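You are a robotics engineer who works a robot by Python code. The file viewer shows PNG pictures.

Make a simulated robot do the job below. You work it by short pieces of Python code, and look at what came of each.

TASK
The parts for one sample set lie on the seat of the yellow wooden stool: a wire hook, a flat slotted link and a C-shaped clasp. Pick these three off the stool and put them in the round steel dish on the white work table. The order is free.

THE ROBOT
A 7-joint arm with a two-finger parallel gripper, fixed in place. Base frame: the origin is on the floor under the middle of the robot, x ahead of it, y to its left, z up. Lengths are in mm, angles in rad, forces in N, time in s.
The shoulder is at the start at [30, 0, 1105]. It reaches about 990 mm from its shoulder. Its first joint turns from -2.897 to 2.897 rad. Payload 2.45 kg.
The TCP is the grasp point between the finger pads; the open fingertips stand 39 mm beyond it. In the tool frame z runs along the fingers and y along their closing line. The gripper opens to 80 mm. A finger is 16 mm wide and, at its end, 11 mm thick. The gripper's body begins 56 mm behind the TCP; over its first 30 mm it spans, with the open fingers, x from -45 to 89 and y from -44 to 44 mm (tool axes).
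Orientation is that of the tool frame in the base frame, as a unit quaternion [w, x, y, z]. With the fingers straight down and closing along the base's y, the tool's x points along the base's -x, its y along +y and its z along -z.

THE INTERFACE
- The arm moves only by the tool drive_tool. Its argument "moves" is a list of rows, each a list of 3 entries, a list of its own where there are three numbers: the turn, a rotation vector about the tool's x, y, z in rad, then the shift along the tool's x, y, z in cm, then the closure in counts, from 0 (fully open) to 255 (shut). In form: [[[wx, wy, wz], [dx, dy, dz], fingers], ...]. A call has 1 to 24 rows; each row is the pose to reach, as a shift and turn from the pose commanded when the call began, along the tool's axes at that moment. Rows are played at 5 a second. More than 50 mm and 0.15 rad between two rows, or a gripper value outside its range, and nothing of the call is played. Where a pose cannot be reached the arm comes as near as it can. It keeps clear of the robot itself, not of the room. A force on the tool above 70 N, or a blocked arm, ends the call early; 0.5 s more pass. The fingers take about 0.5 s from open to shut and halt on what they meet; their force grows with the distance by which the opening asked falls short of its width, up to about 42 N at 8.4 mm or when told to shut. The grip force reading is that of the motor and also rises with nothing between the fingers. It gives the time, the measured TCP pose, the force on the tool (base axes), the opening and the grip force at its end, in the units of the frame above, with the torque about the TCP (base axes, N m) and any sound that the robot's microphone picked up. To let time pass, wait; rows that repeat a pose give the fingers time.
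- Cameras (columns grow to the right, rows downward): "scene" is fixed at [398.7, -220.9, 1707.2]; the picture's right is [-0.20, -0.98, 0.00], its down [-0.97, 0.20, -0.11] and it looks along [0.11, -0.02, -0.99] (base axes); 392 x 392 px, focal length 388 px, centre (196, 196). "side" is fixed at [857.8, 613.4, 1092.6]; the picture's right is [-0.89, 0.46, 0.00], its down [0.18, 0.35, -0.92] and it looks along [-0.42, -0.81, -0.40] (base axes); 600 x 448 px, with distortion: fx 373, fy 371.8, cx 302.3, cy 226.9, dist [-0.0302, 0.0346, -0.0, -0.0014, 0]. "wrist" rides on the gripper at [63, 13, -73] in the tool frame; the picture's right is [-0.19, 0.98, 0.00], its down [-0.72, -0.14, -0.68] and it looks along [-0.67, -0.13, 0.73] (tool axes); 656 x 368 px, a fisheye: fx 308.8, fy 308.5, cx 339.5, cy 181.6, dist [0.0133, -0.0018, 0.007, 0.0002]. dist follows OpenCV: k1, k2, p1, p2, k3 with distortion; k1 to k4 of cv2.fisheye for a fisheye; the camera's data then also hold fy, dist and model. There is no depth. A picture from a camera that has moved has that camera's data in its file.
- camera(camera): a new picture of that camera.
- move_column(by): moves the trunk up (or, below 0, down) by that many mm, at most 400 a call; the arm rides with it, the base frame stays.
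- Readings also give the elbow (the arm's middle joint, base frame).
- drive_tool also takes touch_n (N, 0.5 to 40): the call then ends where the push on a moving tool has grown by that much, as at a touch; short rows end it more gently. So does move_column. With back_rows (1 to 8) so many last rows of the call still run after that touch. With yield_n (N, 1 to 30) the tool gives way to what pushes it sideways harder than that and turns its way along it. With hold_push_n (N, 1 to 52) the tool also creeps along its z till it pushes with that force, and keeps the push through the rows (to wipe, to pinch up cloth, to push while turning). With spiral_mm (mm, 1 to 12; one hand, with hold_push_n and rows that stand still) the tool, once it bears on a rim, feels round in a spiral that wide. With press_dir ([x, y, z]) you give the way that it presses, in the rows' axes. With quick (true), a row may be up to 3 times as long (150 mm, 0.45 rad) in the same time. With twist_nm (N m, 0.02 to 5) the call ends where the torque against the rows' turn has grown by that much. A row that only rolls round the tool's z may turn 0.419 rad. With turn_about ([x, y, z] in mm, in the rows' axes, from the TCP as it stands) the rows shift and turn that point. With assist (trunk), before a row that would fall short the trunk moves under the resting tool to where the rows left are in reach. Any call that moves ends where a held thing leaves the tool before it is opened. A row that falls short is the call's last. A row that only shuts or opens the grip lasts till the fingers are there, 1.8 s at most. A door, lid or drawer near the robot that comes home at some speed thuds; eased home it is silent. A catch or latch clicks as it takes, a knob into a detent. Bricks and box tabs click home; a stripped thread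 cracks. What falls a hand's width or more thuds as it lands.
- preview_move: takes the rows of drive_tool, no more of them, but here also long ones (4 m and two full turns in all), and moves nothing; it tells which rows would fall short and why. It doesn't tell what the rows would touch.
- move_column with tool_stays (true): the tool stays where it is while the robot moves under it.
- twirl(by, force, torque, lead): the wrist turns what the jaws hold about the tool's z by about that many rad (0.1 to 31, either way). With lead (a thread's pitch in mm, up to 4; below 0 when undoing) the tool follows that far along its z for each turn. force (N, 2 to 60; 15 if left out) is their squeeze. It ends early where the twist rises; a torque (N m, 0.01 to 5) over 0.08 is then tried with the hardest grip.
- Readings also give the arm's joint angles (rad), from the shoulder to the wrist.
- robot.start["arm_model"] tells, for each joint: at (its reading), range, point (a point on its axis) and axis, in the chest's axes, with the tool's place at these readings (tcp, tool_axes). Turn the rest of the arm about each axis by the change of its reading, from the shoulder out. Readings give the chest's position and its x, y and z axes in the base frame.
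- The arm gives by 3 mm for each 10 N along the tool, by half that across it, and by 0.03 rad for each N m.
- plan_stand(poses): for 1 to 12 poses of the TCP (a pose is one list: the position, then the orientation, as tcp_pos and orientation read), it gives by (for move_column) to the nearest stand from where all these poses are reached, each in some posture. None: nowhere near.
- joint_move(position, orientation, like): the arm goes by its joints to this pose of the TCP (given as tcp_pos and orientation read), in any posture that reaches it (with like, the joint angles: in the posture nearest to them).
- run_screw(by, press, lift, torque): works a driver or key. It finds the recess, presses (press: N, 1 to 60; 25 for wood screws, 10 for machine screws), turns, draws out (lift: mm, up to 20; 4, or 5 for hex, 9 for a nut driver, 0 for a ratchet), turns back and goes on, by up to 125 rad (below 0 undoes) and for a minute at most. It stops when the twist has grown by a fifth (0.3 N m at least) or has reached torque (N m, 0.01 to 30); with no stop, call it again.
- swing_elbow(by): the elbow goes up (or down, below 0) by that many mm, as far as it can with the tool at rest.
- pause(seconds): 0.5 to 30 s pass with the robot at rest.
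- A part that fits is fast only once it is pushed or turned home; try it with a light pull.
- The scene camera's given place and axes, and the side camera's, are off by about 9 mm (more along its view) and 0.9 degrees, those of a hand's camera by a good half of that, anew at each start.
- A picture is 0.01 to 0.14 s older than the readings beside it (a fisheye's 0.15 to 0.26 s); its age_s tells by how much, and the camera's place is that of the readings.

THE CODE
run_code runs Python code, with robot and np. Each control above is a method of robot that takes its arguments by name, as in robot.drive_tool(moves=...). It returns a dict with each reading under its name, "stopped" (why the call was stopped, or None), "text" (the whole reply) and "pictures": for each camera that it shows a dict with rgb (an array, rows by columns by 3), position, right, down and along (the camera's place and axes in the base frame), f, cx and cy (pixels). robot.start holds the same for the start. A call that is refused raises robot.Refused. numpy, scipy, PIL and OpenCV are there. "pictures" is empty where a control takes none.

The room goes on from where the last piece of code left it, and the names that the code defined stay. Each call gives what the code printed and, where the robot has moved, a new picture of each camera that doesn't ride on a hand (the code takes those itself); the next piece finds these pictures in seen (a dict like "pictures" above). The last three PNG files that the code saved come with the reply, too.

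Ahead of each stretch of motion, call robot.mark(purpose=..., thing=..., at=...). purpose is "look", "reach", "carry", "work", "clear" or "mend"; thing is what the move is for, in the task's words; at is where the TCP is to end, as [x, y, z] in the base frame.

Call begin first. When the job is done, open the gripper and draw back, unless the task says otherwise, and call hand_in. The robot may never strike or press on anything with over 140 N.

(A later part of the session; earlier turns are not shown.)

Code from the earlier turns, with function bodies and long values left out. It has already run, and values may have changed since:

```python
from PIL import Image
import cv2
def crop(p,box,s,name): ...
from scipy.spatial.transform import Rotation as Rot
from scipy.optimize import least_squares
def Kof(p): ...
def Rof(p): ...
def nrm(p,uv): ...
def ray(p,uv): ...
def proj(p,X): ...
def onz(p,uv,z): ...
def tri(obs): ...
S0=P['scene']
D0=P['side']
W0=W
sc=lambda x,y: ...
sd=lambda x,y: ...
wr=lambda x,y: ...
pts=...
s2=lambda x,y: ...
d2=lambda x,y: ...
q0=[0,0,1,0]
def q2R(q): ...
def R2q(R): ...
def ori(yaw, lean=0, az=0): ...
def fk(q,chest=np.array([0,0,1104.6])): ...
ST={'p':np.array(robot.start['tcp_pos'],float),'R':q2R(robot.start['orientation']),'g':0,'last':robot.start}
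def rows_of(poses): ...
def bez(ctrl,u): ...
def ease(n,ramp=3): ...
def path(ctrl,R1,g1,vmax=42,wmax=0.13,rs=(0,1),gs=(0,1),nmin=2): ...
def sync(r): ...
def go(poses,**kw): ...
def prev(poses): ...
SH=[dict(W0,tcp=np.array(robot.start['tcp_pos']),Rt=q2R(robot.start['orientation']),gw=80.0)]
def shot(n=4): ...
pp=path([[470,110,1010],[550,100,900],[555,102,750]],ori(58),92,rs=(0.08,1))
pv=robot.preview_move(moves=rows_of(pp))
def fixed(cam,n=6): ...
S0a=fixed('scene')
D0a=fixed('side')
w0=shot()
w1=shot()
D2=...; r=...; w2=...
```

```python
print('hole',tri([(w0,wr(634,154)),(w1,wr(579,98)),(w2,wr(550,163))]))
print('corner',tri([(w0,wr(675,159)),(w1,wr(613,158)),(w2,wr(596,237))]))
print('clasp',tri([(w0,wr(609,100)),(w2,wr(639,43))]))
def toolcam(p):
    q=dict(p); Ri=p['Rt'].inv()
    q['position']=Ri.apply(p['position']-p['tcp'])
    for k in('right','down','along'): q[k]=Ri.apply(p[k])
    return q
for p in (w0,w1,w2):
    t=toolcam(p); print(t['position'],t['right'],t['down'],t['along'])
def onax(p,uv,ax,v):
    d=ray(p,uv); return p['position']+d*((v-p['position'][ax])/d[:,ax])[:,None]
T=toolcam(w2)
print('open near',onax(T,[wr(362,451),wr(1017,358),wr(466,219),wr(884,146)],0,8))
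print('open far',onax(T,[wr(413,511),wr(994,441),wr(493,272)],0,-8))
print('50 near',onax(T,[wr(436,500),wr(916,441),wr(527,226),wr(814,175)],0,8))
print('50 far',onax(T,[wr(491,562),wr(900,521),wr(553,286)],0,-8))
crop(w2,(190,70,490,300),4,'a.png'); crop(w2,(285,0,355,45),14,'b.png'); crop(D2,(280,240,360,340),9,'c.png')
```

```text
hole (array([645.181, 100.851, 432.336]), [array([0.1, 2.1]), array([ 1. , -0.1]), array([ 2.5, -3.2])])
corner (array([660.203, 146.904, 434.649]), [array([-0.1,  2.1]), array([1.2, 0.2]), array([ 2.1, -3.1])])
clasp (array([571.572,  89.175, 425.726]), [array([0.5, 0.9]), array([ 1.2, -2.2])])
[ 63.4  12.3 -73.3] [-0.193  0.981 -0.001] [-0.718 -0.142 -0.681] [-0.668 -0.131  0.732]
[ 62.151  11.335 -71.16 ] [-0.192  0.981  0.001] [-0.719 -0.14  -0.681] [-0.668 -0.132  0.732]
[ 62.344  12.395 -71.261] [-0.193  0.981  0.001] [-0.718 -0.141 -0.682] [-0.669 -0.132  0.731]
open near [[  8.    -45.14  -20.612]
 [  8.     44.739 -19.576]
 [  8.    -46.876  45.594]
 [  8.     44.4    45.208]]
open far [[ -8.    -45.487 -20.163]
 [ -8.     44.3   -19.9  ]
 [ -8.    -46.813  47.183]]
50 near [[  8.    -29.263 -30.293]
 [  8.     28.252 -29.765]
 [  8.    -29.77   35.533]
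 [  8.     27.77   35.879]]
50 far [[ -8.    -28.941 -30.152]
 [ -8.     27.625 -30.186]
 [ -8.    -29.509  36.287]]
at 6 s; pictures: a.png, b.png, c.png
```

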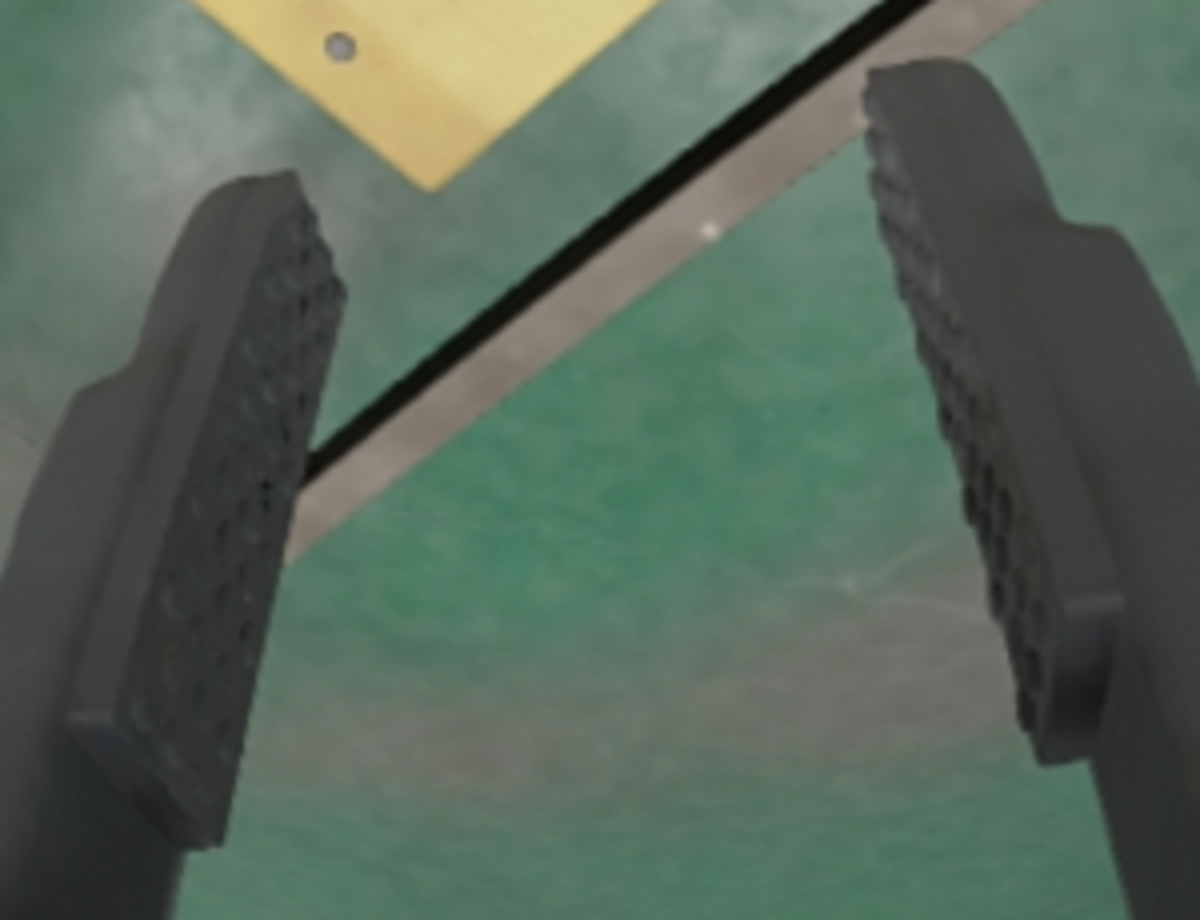

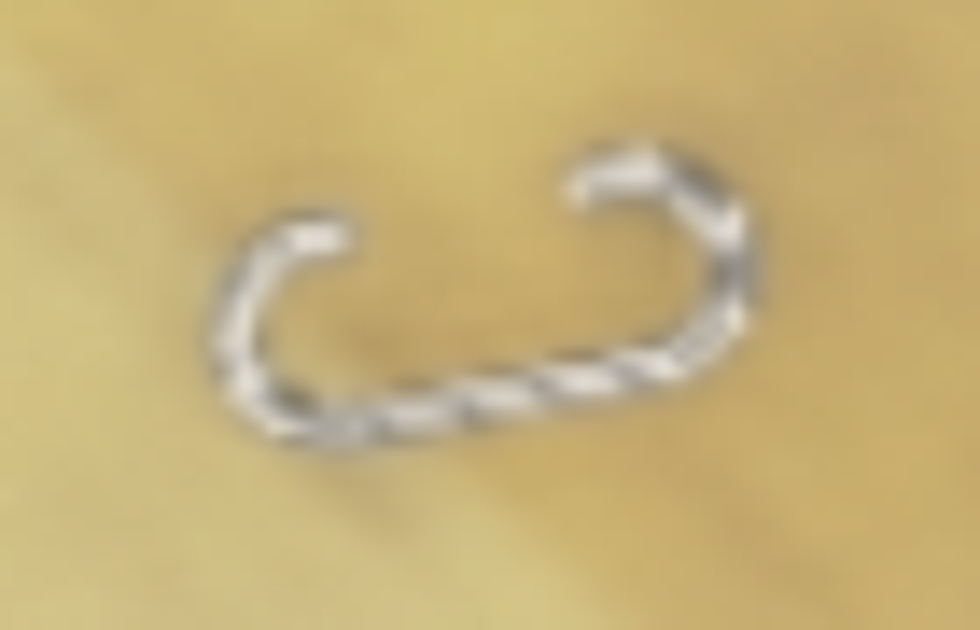

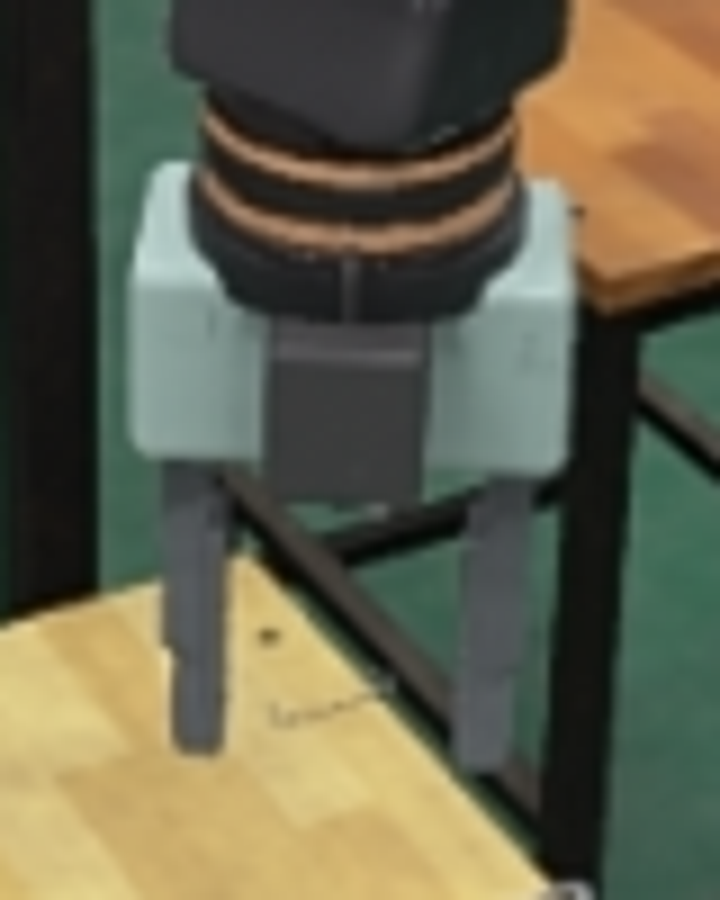

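```python
def sheet(items,name,h=10,s=10,cols=6):
    tiles=[]
    for p,uv in items:
        g=cv2.getRectSubPix(p['rgb'],(2*h+1,2*h+1),(float(uv[0]),float(uv[1]))).astype(float)
        g=(g-g.min())/(g.max()-g.min()+1e-6)*255
        t=cv2.resize(g.astype(np.uint8),None,fx=s,fy=s,interpolation=cv2.INTER_CUBIC); c=t.shape[0]//2
        cv2.drawMarker(t,(c,c),(255,0,0),cv2.MARKER_CROSS,12,1); t[0]=0;t[:,0]=0; tiles.append(t)
    while len(tiles)%cols: tiles.append(tiles[0]*0)
    Image.fromarray(np.vstack([np.hstack(tiles[i:i+cols]) for i in range(0,len(tiles),cols)])).save(name)
def blob(p,uv,h=5):
    uv=np.array(uv,float)
    for i in range(4):
        g=cv2.getRectSubPix(p['rgb'][:,:,0].astype(np.float32),(2*h+1,2*h+1),tuple(map(float,uv)))
        bg=np.median(np.r_[g[0],g[-1],g[:,0],g[:,-1]]); w=np.clip(bg-g-8,0,None); w=np.minimum(w,w.max()*.7)
        yy,xx=np.mgrid[-h:h+1,-h:h+1]; uv=uv+[(w*xx).sum()/w.sum(),(w*yy).sum()/w.sum()]
    return uv
FIX={'S':S0a,'D':D0a}
cam=lambda c:FIX[c] if isinstance(c,str) else SH[c]
OBS={}
for k,(a,b,c) in pts.items():
    if k[:2] in('h_','c_'):
        OBS[k]={'S':a,'D':b}
        if c is not None: OBS[k][0]=c
OBS['h_farL'].update({1:wr(579,98),2:wr(550,163)}); OBS['c_farL'].update({1:wr(613,158),2:wr(596,237)})
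for k in OBS:
    if k[0]=='h':
        for c in OBS[k]: OBS[k][c]=blob(cam(c),OBS[k][c],3 if c in('S','D',0) else 7)
OBS['spot']={1:wr(726,190),2:wr(735,255)}
OBS['o1']={0:wr(698,548),1:wr(191,536),2:wr(162,598)}
OBS['o2']={0:wr(620,468),1:wr(163,410),2:wr(114,486),'S':np.array([146.,8.5])}
OBS['o3']={0:wr(524,504),1:wr(16,342),'S':np.array([91.5,35.])}
OBS['tabhook']={'S':s2(28,298),'D':d2(196,524)}
OBS['dish']={'S':s2(418,436),'D':d2(402,265),0:wr(155,443)}
# finger features: (shot, uv, x, side, z offset from tip: 'tip' or 'rear')
FING=[(0,wr(362,451),1,-1,'r'),(0,wr(1017,358),1,1,'r'),(0,wr(466,219),1,-1,'t'),(0,wr(884,145),1,1,'t'),(0,wr(413,511),-1,-1,'r'),(0,wr(994,441),-1,1,'r'),(0,wr(493,272),-1,-1,'t'),
(2,wr(436,501),1,-1,'r'),(2,wr(913,441),1,1,'r'),(2,wr(527,225),1,-1,'t'),(2,wr(814,175),1,1,'t'),(2,wr(491,563),-1,-1,'r'),(2,wr(900,522),-1,1,'r'),(2,wr(553,286),-1,-1,'t')]
sheet([(cam(c),uv) for k in OBS for c,uv in OBS[k].items()],'a.png',h=7,s=9,cols=9)
sheet([(SH[f[0]],f[1]) for f in FING],'b.png',h=12,s=8,cols=7)
```

```text
at 6 s; pictures: a.png, b.png
```

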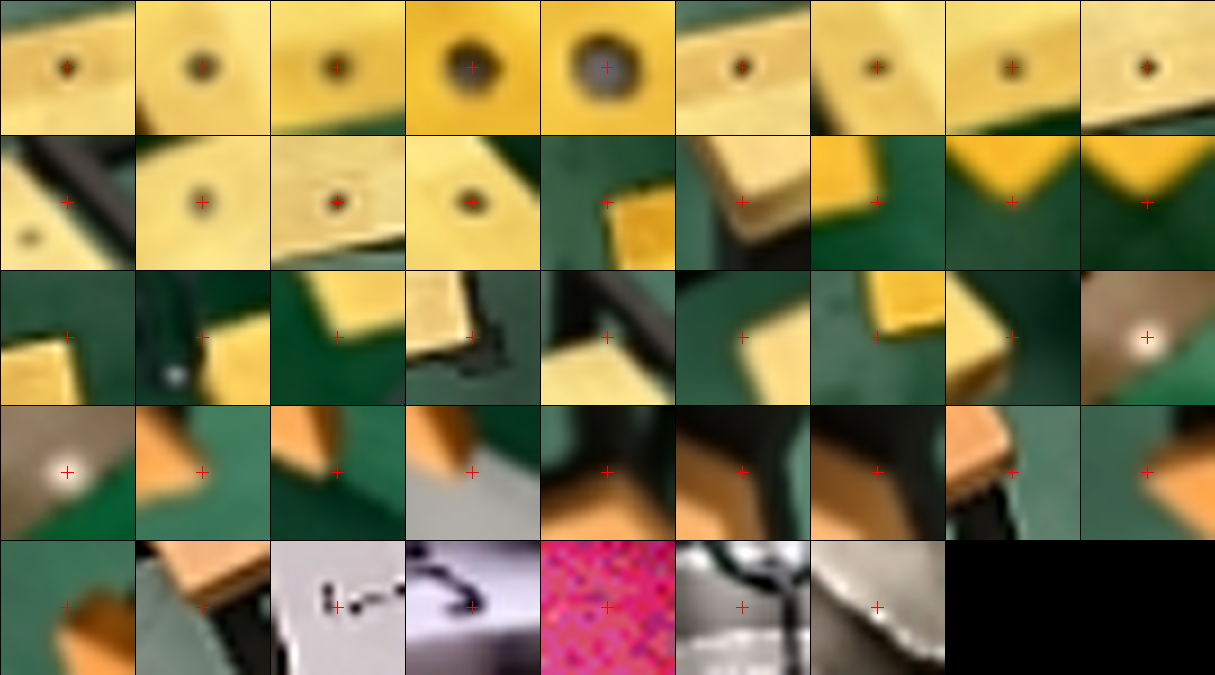

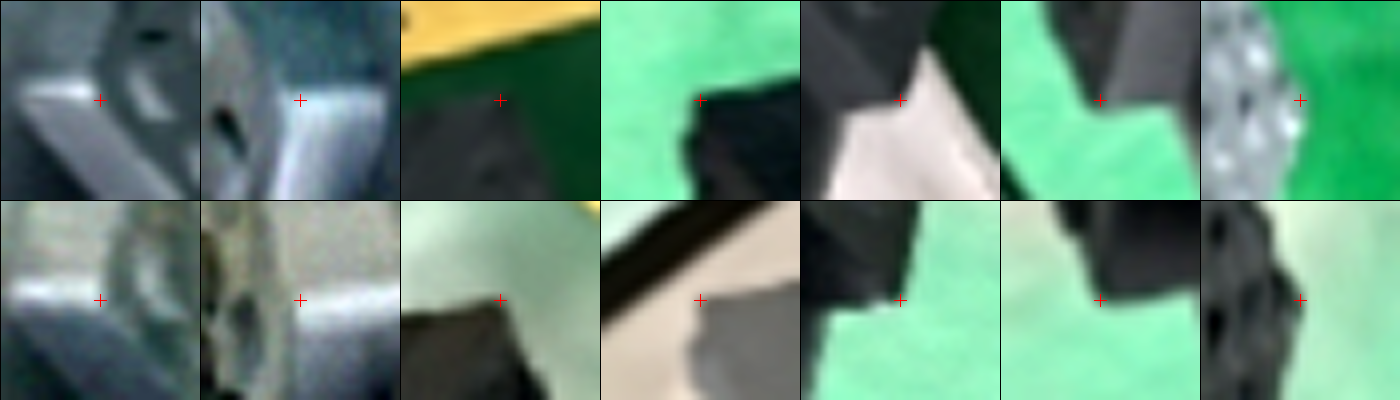

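```python
OBS['h_nearR']['D']=blob(D0a,sd(540,124),2)
for k in('o2','o3'): OBS.pop(k)
OBS['o1']={0:wr(698,550),1:wr(189,537),2:wr(160,598)}
FING[1]=(0,wr(1013,358),1,1,'r')
C0=np.array([63,12.7,-73.]); RC0=Rot.from_matrix(np.array([Rof(toolcam(p)) for p in SH])).mean().as_matrix()
def adj(p,d,extra=None):
    q=dict(p); R=Rof(p); q['position']=p['position']+R@d[:3]; R=R@Rot.from_rotvec(d[3:]).as_matrix()
    if extra is not None: q['position']=q['position']+extra[:3]; R=Rot.from_rotvec(extra[3:]).as_matrix()@R
    q['right'],q['down'],q['along']=R.T; return q
TC=dict(w0); TC['position']=C0; TC['right'],TC['down'],TC['along']=RC0.T
def tool_of(p):
    Rt=Rof(p)@RC0.T; return p['position']-Rt@C0,Rt
def BA(verbose=True):
    keys=list(OBS); X0=[tri([(cam(c),uv) for c,uv in OBS[k].items()])[0] for k in keys]
    fs=sorted({f[0] for f in FING}); n=len(SH)
    def unpack(x):
        dW,dS,dD=x[:6],x[6:12],x[12:18]; zs,Lp,hw,dy=x[18:22]; i=22
        tz=dict(zip(fs,x[i:i+len(fs)])); i+=len(fs); E=x[i:i+6*n].reshape(n,6); i+=6*n
        return dW,dS,dD,zs,Lp,hw,dy,tz,E,x[i:].reshape(-1,3)
    def cams(dW,dS,dD,E):
        C={i:adj(SH[i],dW,E[i]) for i in range(n)}; C['S']=adj(S0a,dS); C['D']=adj(D0a,dD); C['T']=adj(TC,dW); return C
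    def res(x,show=False):
        dW,dS,dD,zs,Lp,hw,dy,tz,E,X=unpack(x); C=cams(dW,dS,dD,E)
        r=[dW/[4,4,7,.008,.008,.008],dS/[7,7,12,.013,.013,.013],dD/[7,7,12,.013,.013,.013],(E/[.5,.5,.5,.0012,.0012,.0012]).ravel(),[(hw-8)/.5,dy/.5,(tz[0]-39)/.5]]
        for k,Xk in zip(keys,X):
            sg=.3 if k[0]=='h' else .7 if k[0] in'cs' else 1.2
            for c,uv in OBS[k].items():
                e=proj(C[c],Xk)[0]-uv; r.append(e/sg)
                if show and np.abs(e).max()>sg*1.5: print(k,c,e)
            if k[:2] in('h_','c_'): r.append([(Xk[2]-zs)/.7])
        for s,uv,xs,ys,t in FING:
            e=proj(C['T'],[xs*hw,ys*(SH[s]['gw']/2+dy),tz[s]-(Lp if t=='r' else 0)])[0]-uv; r.append(e/1.0)
            if show and np.abs(e).max()>1.5: print('f',s,xs,ys,t,e)
        return np.concatenate(r)
    x0=np.r_[np.zeros(18),455,58,8,0,[39]*len(fs),np.zeros(6*n),np.ravel(X0)]
    o=least_squares(res,x0,x_scale='jac',loss='soft_l1',f_scale=2)
    dW,dS,dD,zs,Lp,hw,dy,tz,E,X=unpack(o.x); sdv=np.sqrt(np.diag(np.linalg.inv(o.jac.T@o.jac)))
    if verbose:
        res(o.x,True); print('cost',o.cost,'dW',dW,sdv[:6],'\ndS',dS,'dD',dD,'\nseat',zs,sdv[18],'pad',Lp,hw,dy,'tipz',{k:(SH[k]['gw'],round(v,2)) for k,v in tz.items()})
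        for k,Xk in zip(keys,X): print(k,Xk)
    return cams(dW,dS,dD,E),dW,zs,dict(zip(keys,X))
C,dW,zs,XX=BA()
for p in SH: print(tool_of(p)[0],p['tcp'])
cl=lambda x,y:np.array([285+x/14-.5,y/14-.5])
print(onz(C[2],[cl(212,335),cl(762,265),cl(345,428),cl(670,368),cl(345,235),cl(572,188)],zs+1.3))
```

```text
f 0 -1 -1 t [0.378 1.539]
cost 15.687665448768955 dW [ 0.306 -0.343  9.688 -0.009  0.002  0.004] [0.293 0.53  1.223 0.002 0.003 0.002] 
dS [ 1.92  -1.865  6.95   0.016  0.01  -0.001] dD [-1.735  3.032  3.409 -0.007  0.004 -0.001] 
seat 446.8049554869283 4.158183423070269 pad 58.7633560050558 7.3026226094077575 0.6247995135801944 tipz {0: (80.0, np.float64(38.94)), 2: (50.1, np.float64(29.78))}
h_farL [644.404 105.547 447.183]
h_farR [ 643.994 -144.426  446.832]
h_nearR [ 438.194 -143.584  446.735]
h_nearL [438.939 106.136 446.85 ]
c_farL [660.162 149.445 446.426]
c_farR [ 658.22  -187.282  446.822]
c_nearR [ 422.9   -186.58   446.715]
c_nearL [422.904 150.06  446.876]
spot [646.893 253.329 362.501]
o1 [1413.543   44.374  511.268]
tabhook [ 761.44  -366.459  737.797]
dish [ 678.218 -469.061  775.749]
[ 423.604  198.933 1040.398] [ 424.   199.3 1040.1]
[554.984  99.439 750.013] [553.4  99.5 751.9]
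[555.86   99.321 650.712] [555.2  98.9 652.4]
[[585.921  83.537 448.105]
 [558.775 103.864 448.105]
 [584.554  93.668 448.105]
 [567.469 104.871 448.105]
 [575.526  84.815 448.105]
 [563.625  92.337 448.105]]
at 6 s; pictures: none, as the robot has not moved
```

```python
def here(p):
    t,Rt=tool_of(p); ST['p']=t; ST['R']=Rot.from_matrix(Rt)
here(w2)
robot.mark(purpose='reach',thing='C-shaped clasp',at=[572,94,503])
r=go(path([[570,94,580],[572,94,503]],ori(57),123,vmax=35))
w3=shot(); D3=fixed('side'); print(tool_of(w3)[0])
crop(w3,(0,0,656,368),2,'a.png'); crop(w3,(260,50,420,170),7,'b.png'); crop(D3,(270,330,350,410),10,'c.png')
```

```text
t: 9.0
tcp_pos: [568.8, 96.8, 503.8]
orientation: [0.001, -0.479, 0.878, 0.003]
ft_force: [0.0, 0.9, -0.4]
ft_torque: [0.03, 0.0, 0.02]
grip_width: 42.7
grasp_force: 0.0
joint angles: [-0.126, 1.349, 0.065, 1.511, -0.208, 0.286, -0.66]
elbow: [431.4, 54.4, 1054.6]
joints allow a turn about the tool's z of: [4.712, -2.967]
trunk travel left (down, up): [-33.0, 507.0]
chest position: [0.7, 1.3, 1003.7]
chest axes: [[1.0, 0.0002, -0.0003], [-0.0002, 1.0, -0.0001], [0.0003, 0.0001, 1.0]]
err [-3.2  2.8  0.8] [0.357 0.063 0.23 ]
[568.506  95.715 502.558]
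at 9 s; pictures: scene, side, a.png, b.png, c.png
```

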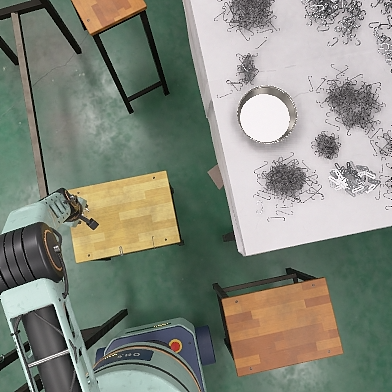

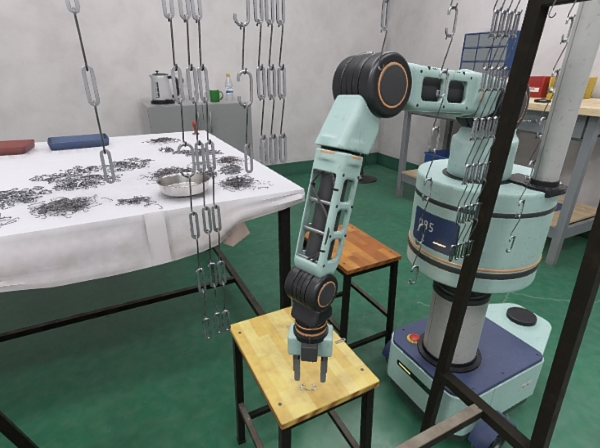

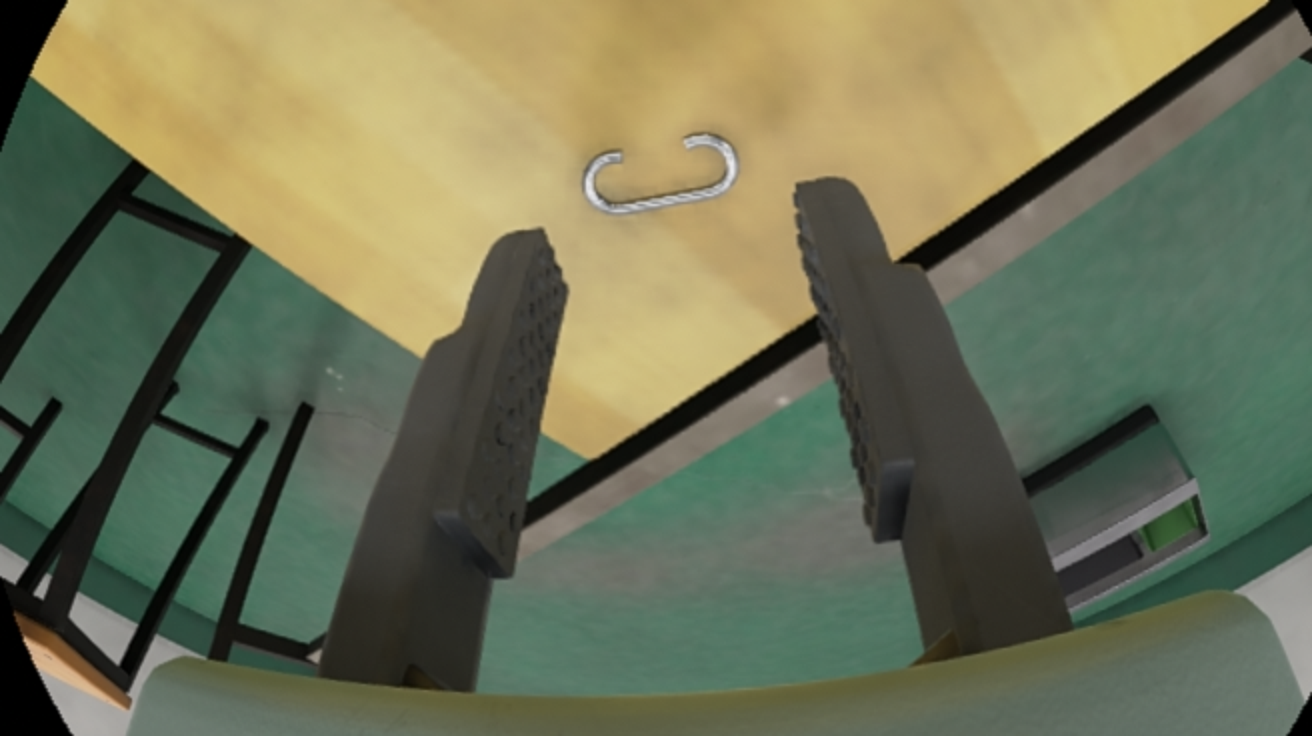

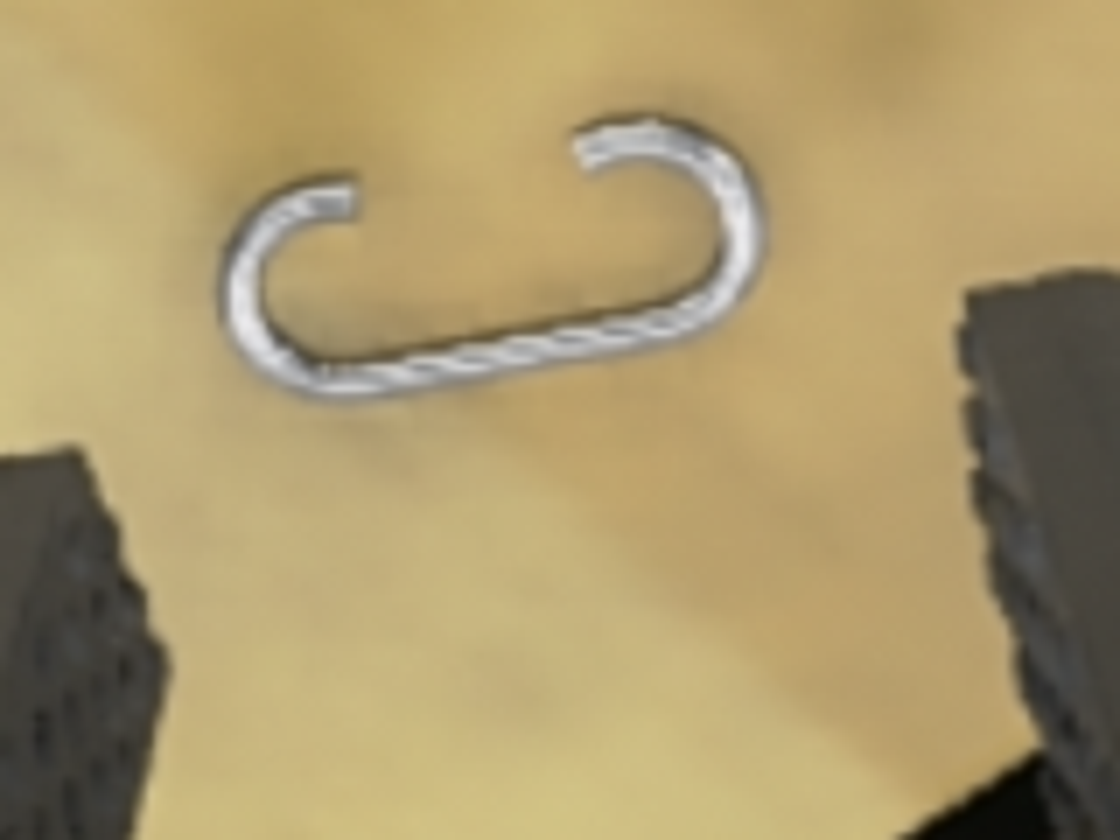

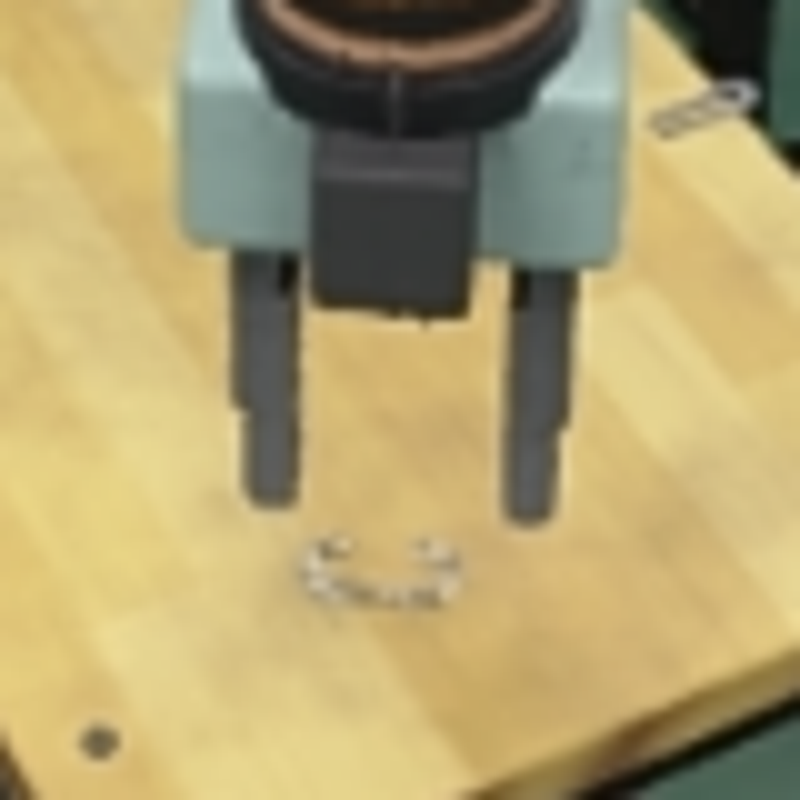

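```python
c3=lambda x,y:np.array([260+x/7-.5,50+y/7-.5])
OBS['c_farL'][3]=wr(592,462); OBS['spot'][3]=wr(782,401); OBS['o1'][3]=wr(129,710)
OBS['s_tipL']={2:cl(358,235),3:c3(358,199)}; OBS['s_tipR']={2:cl(566,189),3:c3(578,152)}
FING+=[(3,c3(78,445),1,-1,'t'),(3,c3(966,291),1,1,'t'),(3,c3(171,660),-1,-1,'t'),(3,wr(457,516),1,-1,'r'),(3,wr(513,577),-1,-1,'r'),(3,wr(884,465),1,1,'r'),(3,wr(875,543),-1,1,'r')]
C,dW,zs,XX=BA()
def topview(p,cen,yaw,z,size=(60,60),s=14):
    # picture: right = tool +y, up = tool -x for ori(yaw)
    R=ori(yaw).as_matrix(); u,v=np.meshgrid((np.arange(size[0]*s)+.5)/s-size[0]/2,(np.arange(size[1]*s)+.5)/s-size[1]/2)
    X=np.r_[cen[:2],z]+u[...,None]*R[:,1]*-1+v[...,None]*R[:,0]
    m=proj(p,X.reshape(-1,3)).reshape(u.shape+(2,)).astype(np.float32)
    im=cv2.remap(p['rgb'],m[...,0],m[...,1],cv2.INTER_CUBIC)
    for a in range(-size[0]//2//5*5,size[0]//2+1,5):
        for b in range(-size[1]//2//5*5,size[1]//2+1,5):
            cv2.circle(im,(int((a+size[0]/2)*s),int((b+size[1]/2)*s)),4 if a==b==0 else 2,(255,0,0) if a==0 or b==0 else (0,0,255),-1)
    return im
Image.fromarray(np.hstack([topview(C[i],np.array([572,94.]),57,zs+1.4,(50,40)) for i in(2,3)])).save('a.png')
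```

```text
f 3 -1 -1 t [-0.394  1.562]
cost 22.061984117769317 dW [ 0.26   0.043  8.688 -0.008  0.003  0.004] [0.236 0.486 1.091 0.002 0.002 0.002] 
dS [ 2.044 -1.77   5.988  0.016  0.01  -0.002] dD [-1.396  2.971  2.815 -0.007  0.004 -0.001] 
seat 446.76397716808907 1.9598225676620489 pad 59.40978571088947 7.379941757149315 0.92812510800051 tipz {0: (80.0, np.float64(38.95)), 2: (50.1, np.float64(29.75)), 3: (42.7, np.float64(27.45))}
h_farL [643.984 105.719 447.091]
h_farR [ 643.572 -144.39   446.783]
h_nearR [ 437.587 -143.62   446.7  ]
h_nearL [438.325 106.309 446.811]
c_farL [659.635 149.894 446.435]
c_farR [ 657.811 -187.269  446.778]
c_nearR [ 422.285 -186.658  446.676]
c_nearL [422.271 150.265 446.836]
spot [648.991 257.85  354.228]
o1 [1409.906   44.867  512.548]
tabhook [ 761.223 -366.591  737.908]
dish [ 677.962 -469.272  775.946]
s_tipL [574.787  85.596 446.039]
s_tipR [563.123  92.715 446.02 ]
at 9 s; pictures: a.png
```

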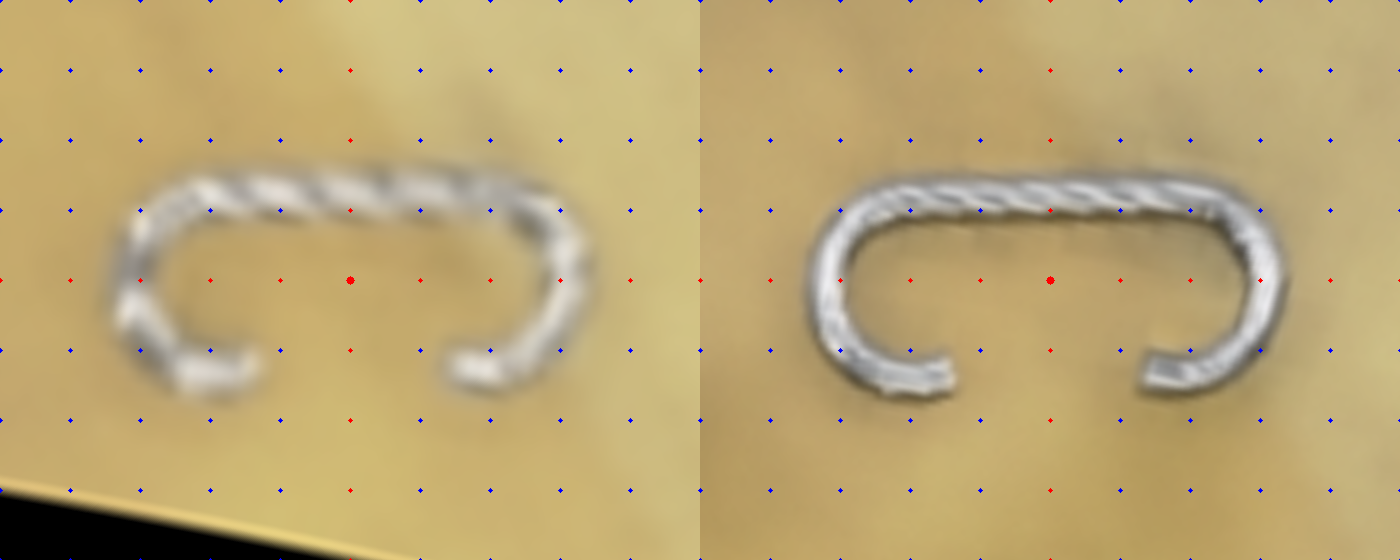

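```python
def tool_adj(c):
    T=adj(TC,dW); Rt=Rof(c)@Rof(T).T; return c['position']-Rt@T['position'],Rt
tipz=lambda g:38.95-(80-g)*0.308
t,Rt=tool_adj(C[3]); print(t)
ST['p']=t.copy()
tgt=np.array([571.8,94.1,zs+tipz(39.5)+7])
robot.mark(purpose='reach',thing='C-shaped clasp',at=[571.8,94.1,473])
r=go(path([[tgt[0],tgt[1],493],tgt],ori(57),133,vmax=10))
w4=shot(); c4=adj(w4,dW); print(tool_adj(c4))
Image.fromarray(topview(c4,tool_adj(c4)[0],57,zs+1.4,(60,40))).save('a.png'); crop(w4,(260,50,420,170),7,'b.png')
D4=fixed('side'); crop(D4,(270,330,350,410),10,'c.png')
```

```text
[568.911  95.405 502.571]
t: 10.7
tcp_pos: [570.5, 96.2, 479.6]
orientation: [0.001, -0.479, 0.878, 0.003]
ft_force: [1.0, -0.5, -0.4]
ft_torque: [-0.01, -0.03, -0.02]
grip_width: 38.1
grasp_force: 0.1
joint angles: [-0.127, 1.407, 0.065, 1.454, -0.209, 0.288, -0.66]
elbow: [432.6, 56.0, 1034.9]
joints allow a turn about the tool's z of: [4.712, -2.967]
trunk travel left (down, up): [-33.0, 507.0]
chest position: [0.6, 1.3, 1003.7]
chest axes: [[1.0, 0.0002, -0.0004], [-0.0002, 1.0, -0.0001], [0.0004, 0.0001, 1.0]]
err [-1.3   2.1  -0.64] [0.357 0.063 0.23 ]
(array([571.487,  95.853, 480.732]), array([[-0.541, -0.841, -0.001],
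       [-0.841,  0.541,  0.006],
       [-0.005,  0.005, -1.   ]]))
at 11 s; pictures: scene, side, a.png, b.png, c.png
```

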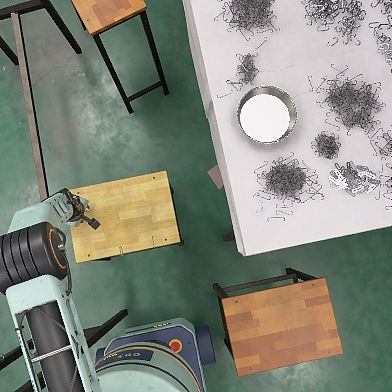

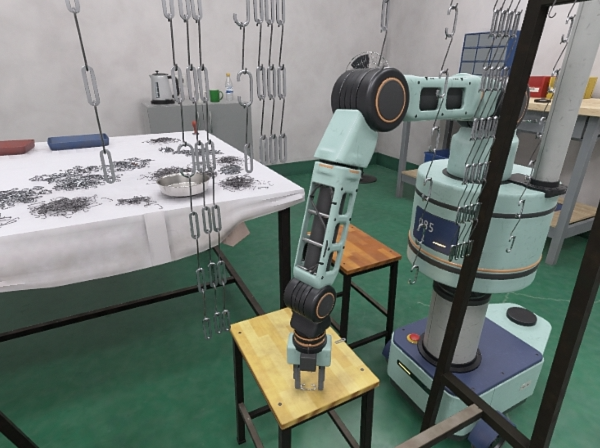

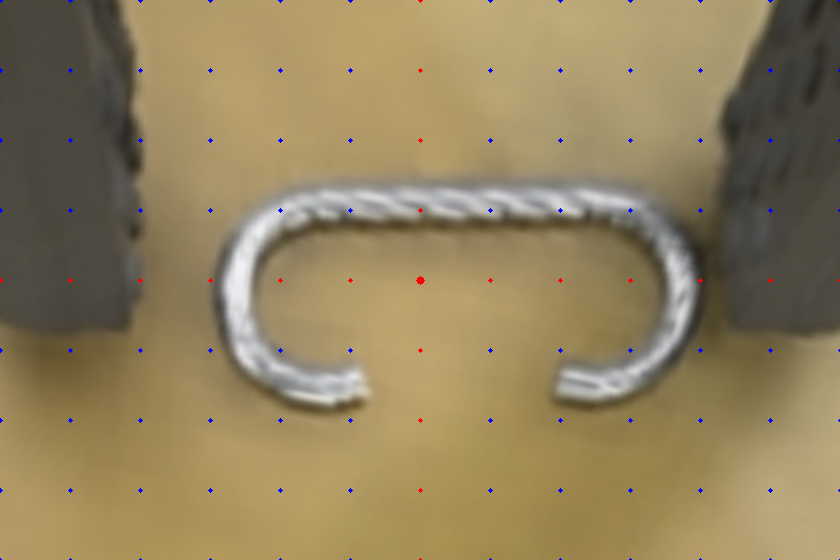

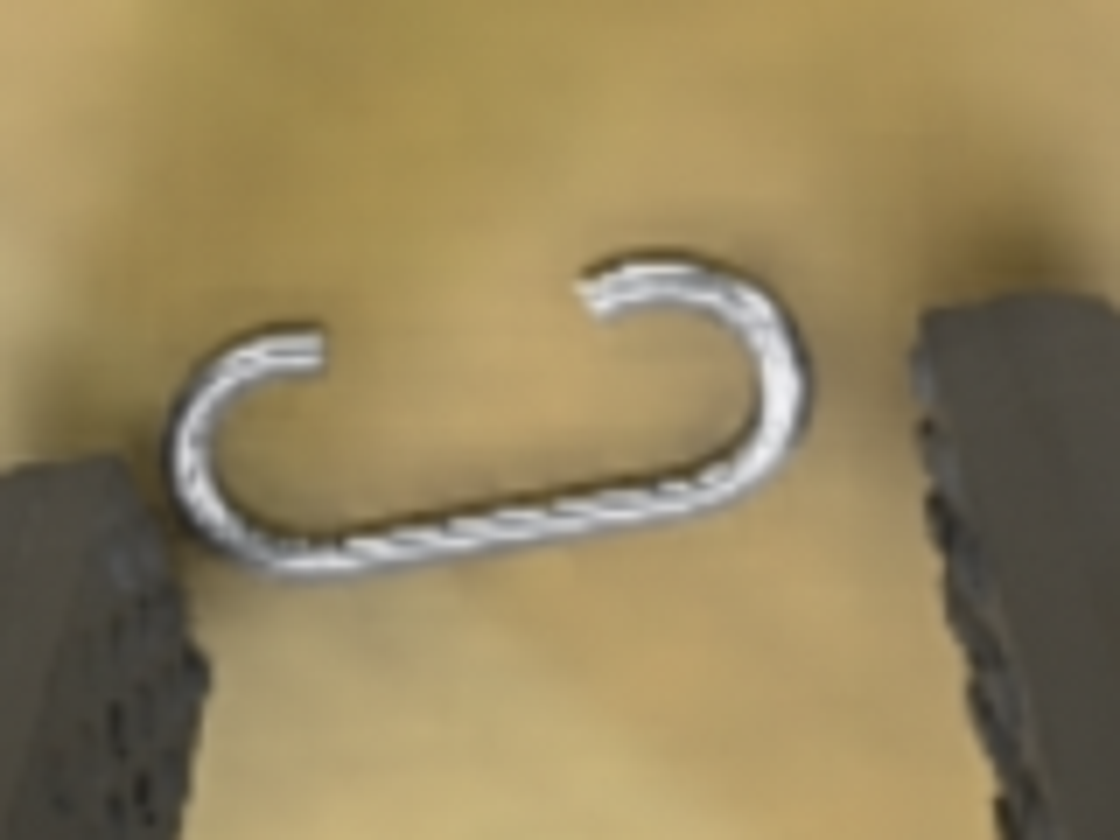

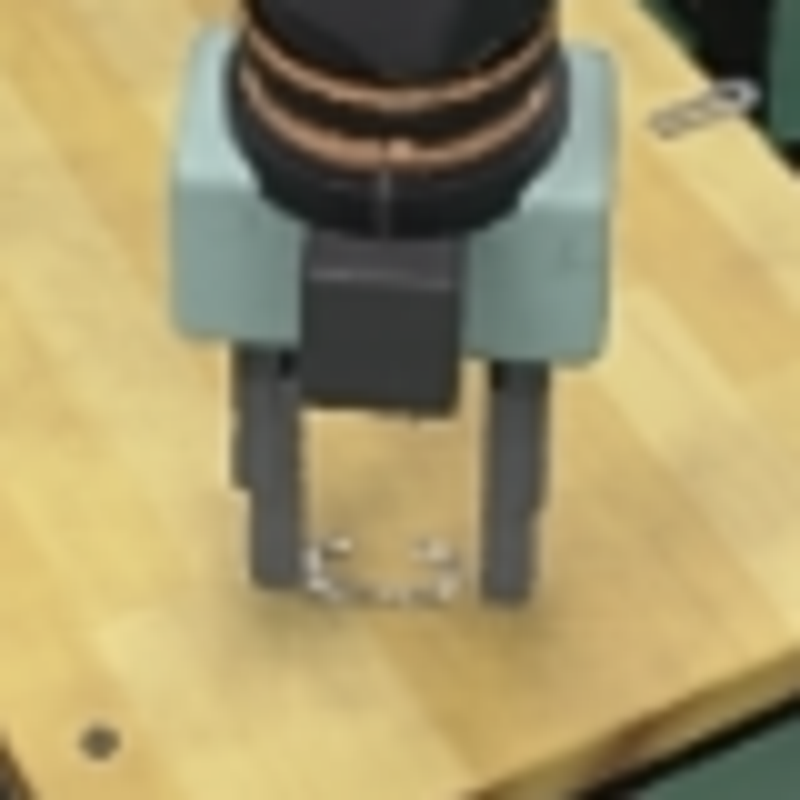

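```python
p0=ST['p'].copy(); R=ST['R']; d=R.apply([0.6,-2.6,0])
poses=[(p0+d*min(1,(i+1)/2)+[0,0,-z],R,133) for i,z in enumerate([0.8,1.8,3,4.2,5.2,6.2,7,7.8,8.6,9.4,10.2,11,11.8,12.6,13.4])]
r=go(poses,touch_n=3)
w5=shot(); c5=adj(w5,dW); print(tool_adj(c5))
Image.fromarray(topview(c5,tool_adj(c5)[0],57,zs+1.4,(60,40))).save('a.png'); crop(w5,(260,50,420,170),7,'b.png')
```

```text
t: 12.7
tcp_pos: [572.3, 92.4, 475.2]
orientation: [0.002, -0.478, 0.878, 0.002]
ft_force: [0.8, 0.9, 1.1]
ft_torque: [-0.02, -0.05, 0.03]
grip_width: 38.1
grasp_force: 0.1
joint angles: [-0.12, 1.419, 0.066, 1.436, -0.213, 0.293, -0.665]
elbow: [433.8, 52.4, 1027.3]
joints allow a turn about the tool's z of: [4.712, -2.967]
trunk travel left (down, up): [-33.0, 507.0]
chest position: [-0.7, 0.4, 1004.7]
chest axes: [[1.0, -0.0016, -0.0003], [0.0016, 1.0, -0.0001], [0.0003, 0.0001, 1.0]]
stopped in row 7: the force on the tool changed by as much as was asked; the commanded pose now lies on the row's line, as far along as the tool got
err [-1.354  0.219  8.36 ] [ 0.311 -0.092  0.129]
(array([574.506,  91.675, 474.491]), array([[-0.543, -0.84 , -0.001],
       [-0.84 ,  0.543,  0.005],
       [-0.004,  0.003, -1.   ]]))
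at 13 s; pictures: scene, side, a.png, b.png
```

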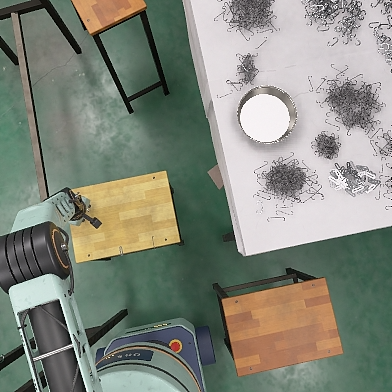

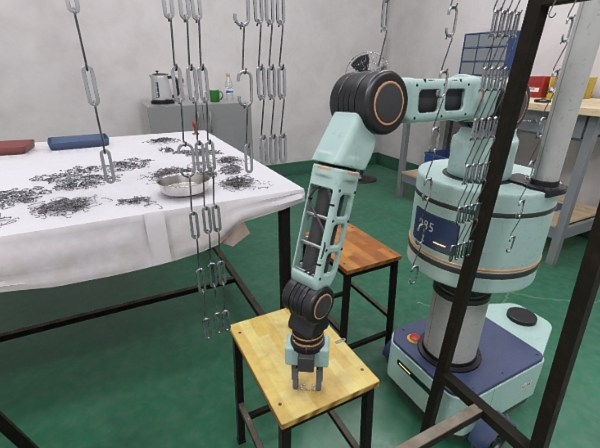

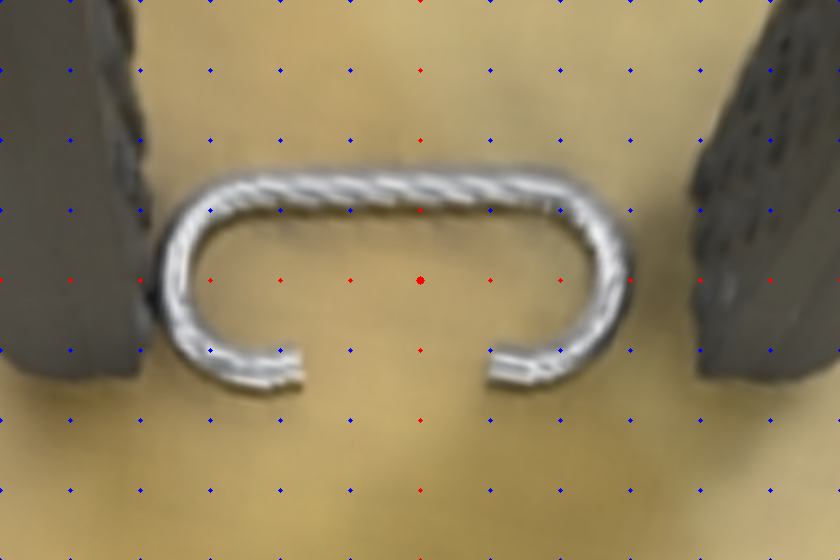

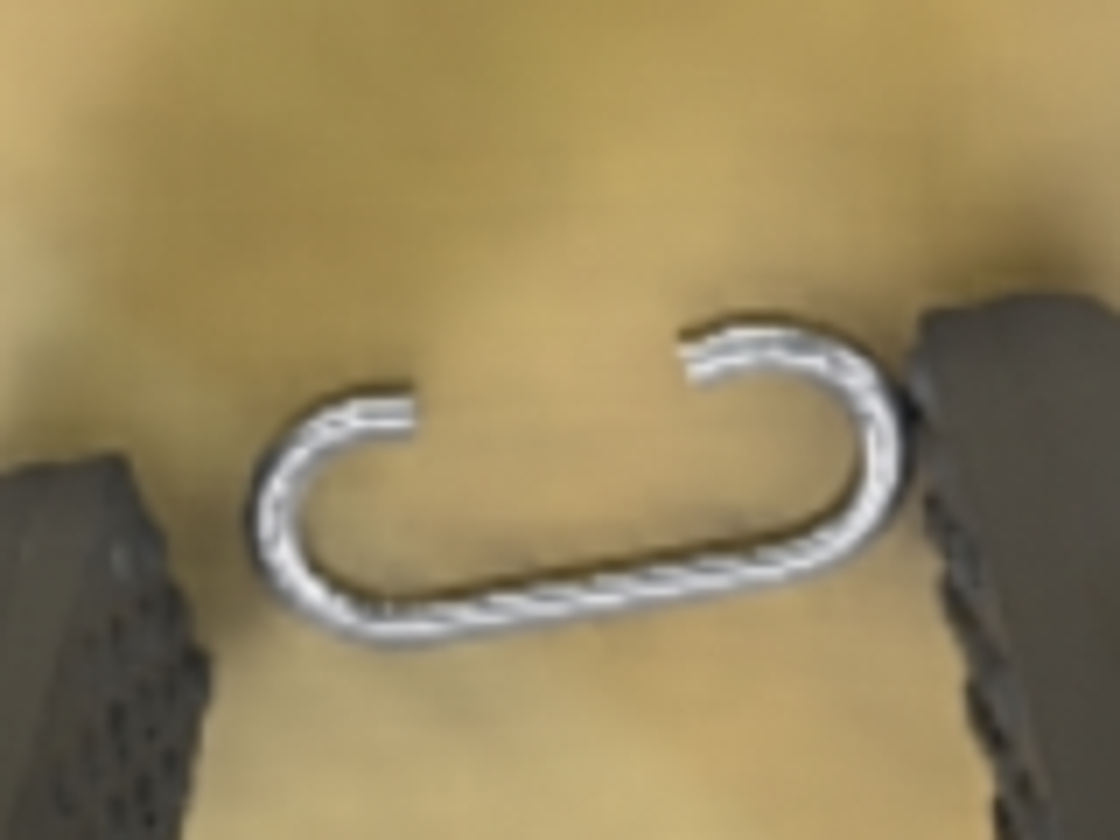

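```python
here(w5); p0=ST['p'].copy(); R=ST['R']
r=go([(p0+[0,0,-z],R,g) for z,g in [(0.8,146),(1.7,156),(2.2,163)]])
w6=shot(); c6=adj(w6,dW); print(tool_adj(c6)[0]); crop(w6,(260,50,420,170),7,'b.png')
```

```text
t: 13.6
tcp_pos: [574.4, 93.0, 474.8]
orientation: [0.001, -0.478, 0.878, 0.002]
ft_force: [0.3, 1.1, 2.1]
ft_torque: [0.01, -0.05, -0.02]
grip_width: 27.9
grasp_force: 0.2
joint angles: [-0.12, 1.422, 0.066, 1.433, -0.213, 0.293, -0.665]
elbow: [434.2, 53.4, 1025.3]
joints allow a turn about the tool's z of: [4.712, -2.967]
trunk travel left (down, up): [-33.0, 507.0]
chest position: [-0.2, 0.3, 1004.8]
chest axes: [[1.0, 0.0, -0.0002], [0.0, 1.0, -0.0001], [0.0002, 0.0001, 1.0]]
err [-0.106  1.325  2.509] [-0.022 -0.033 -0.001]
[573.739  92.205 473.07 ]
at 14 s; pictures: scene, side, b.png
```

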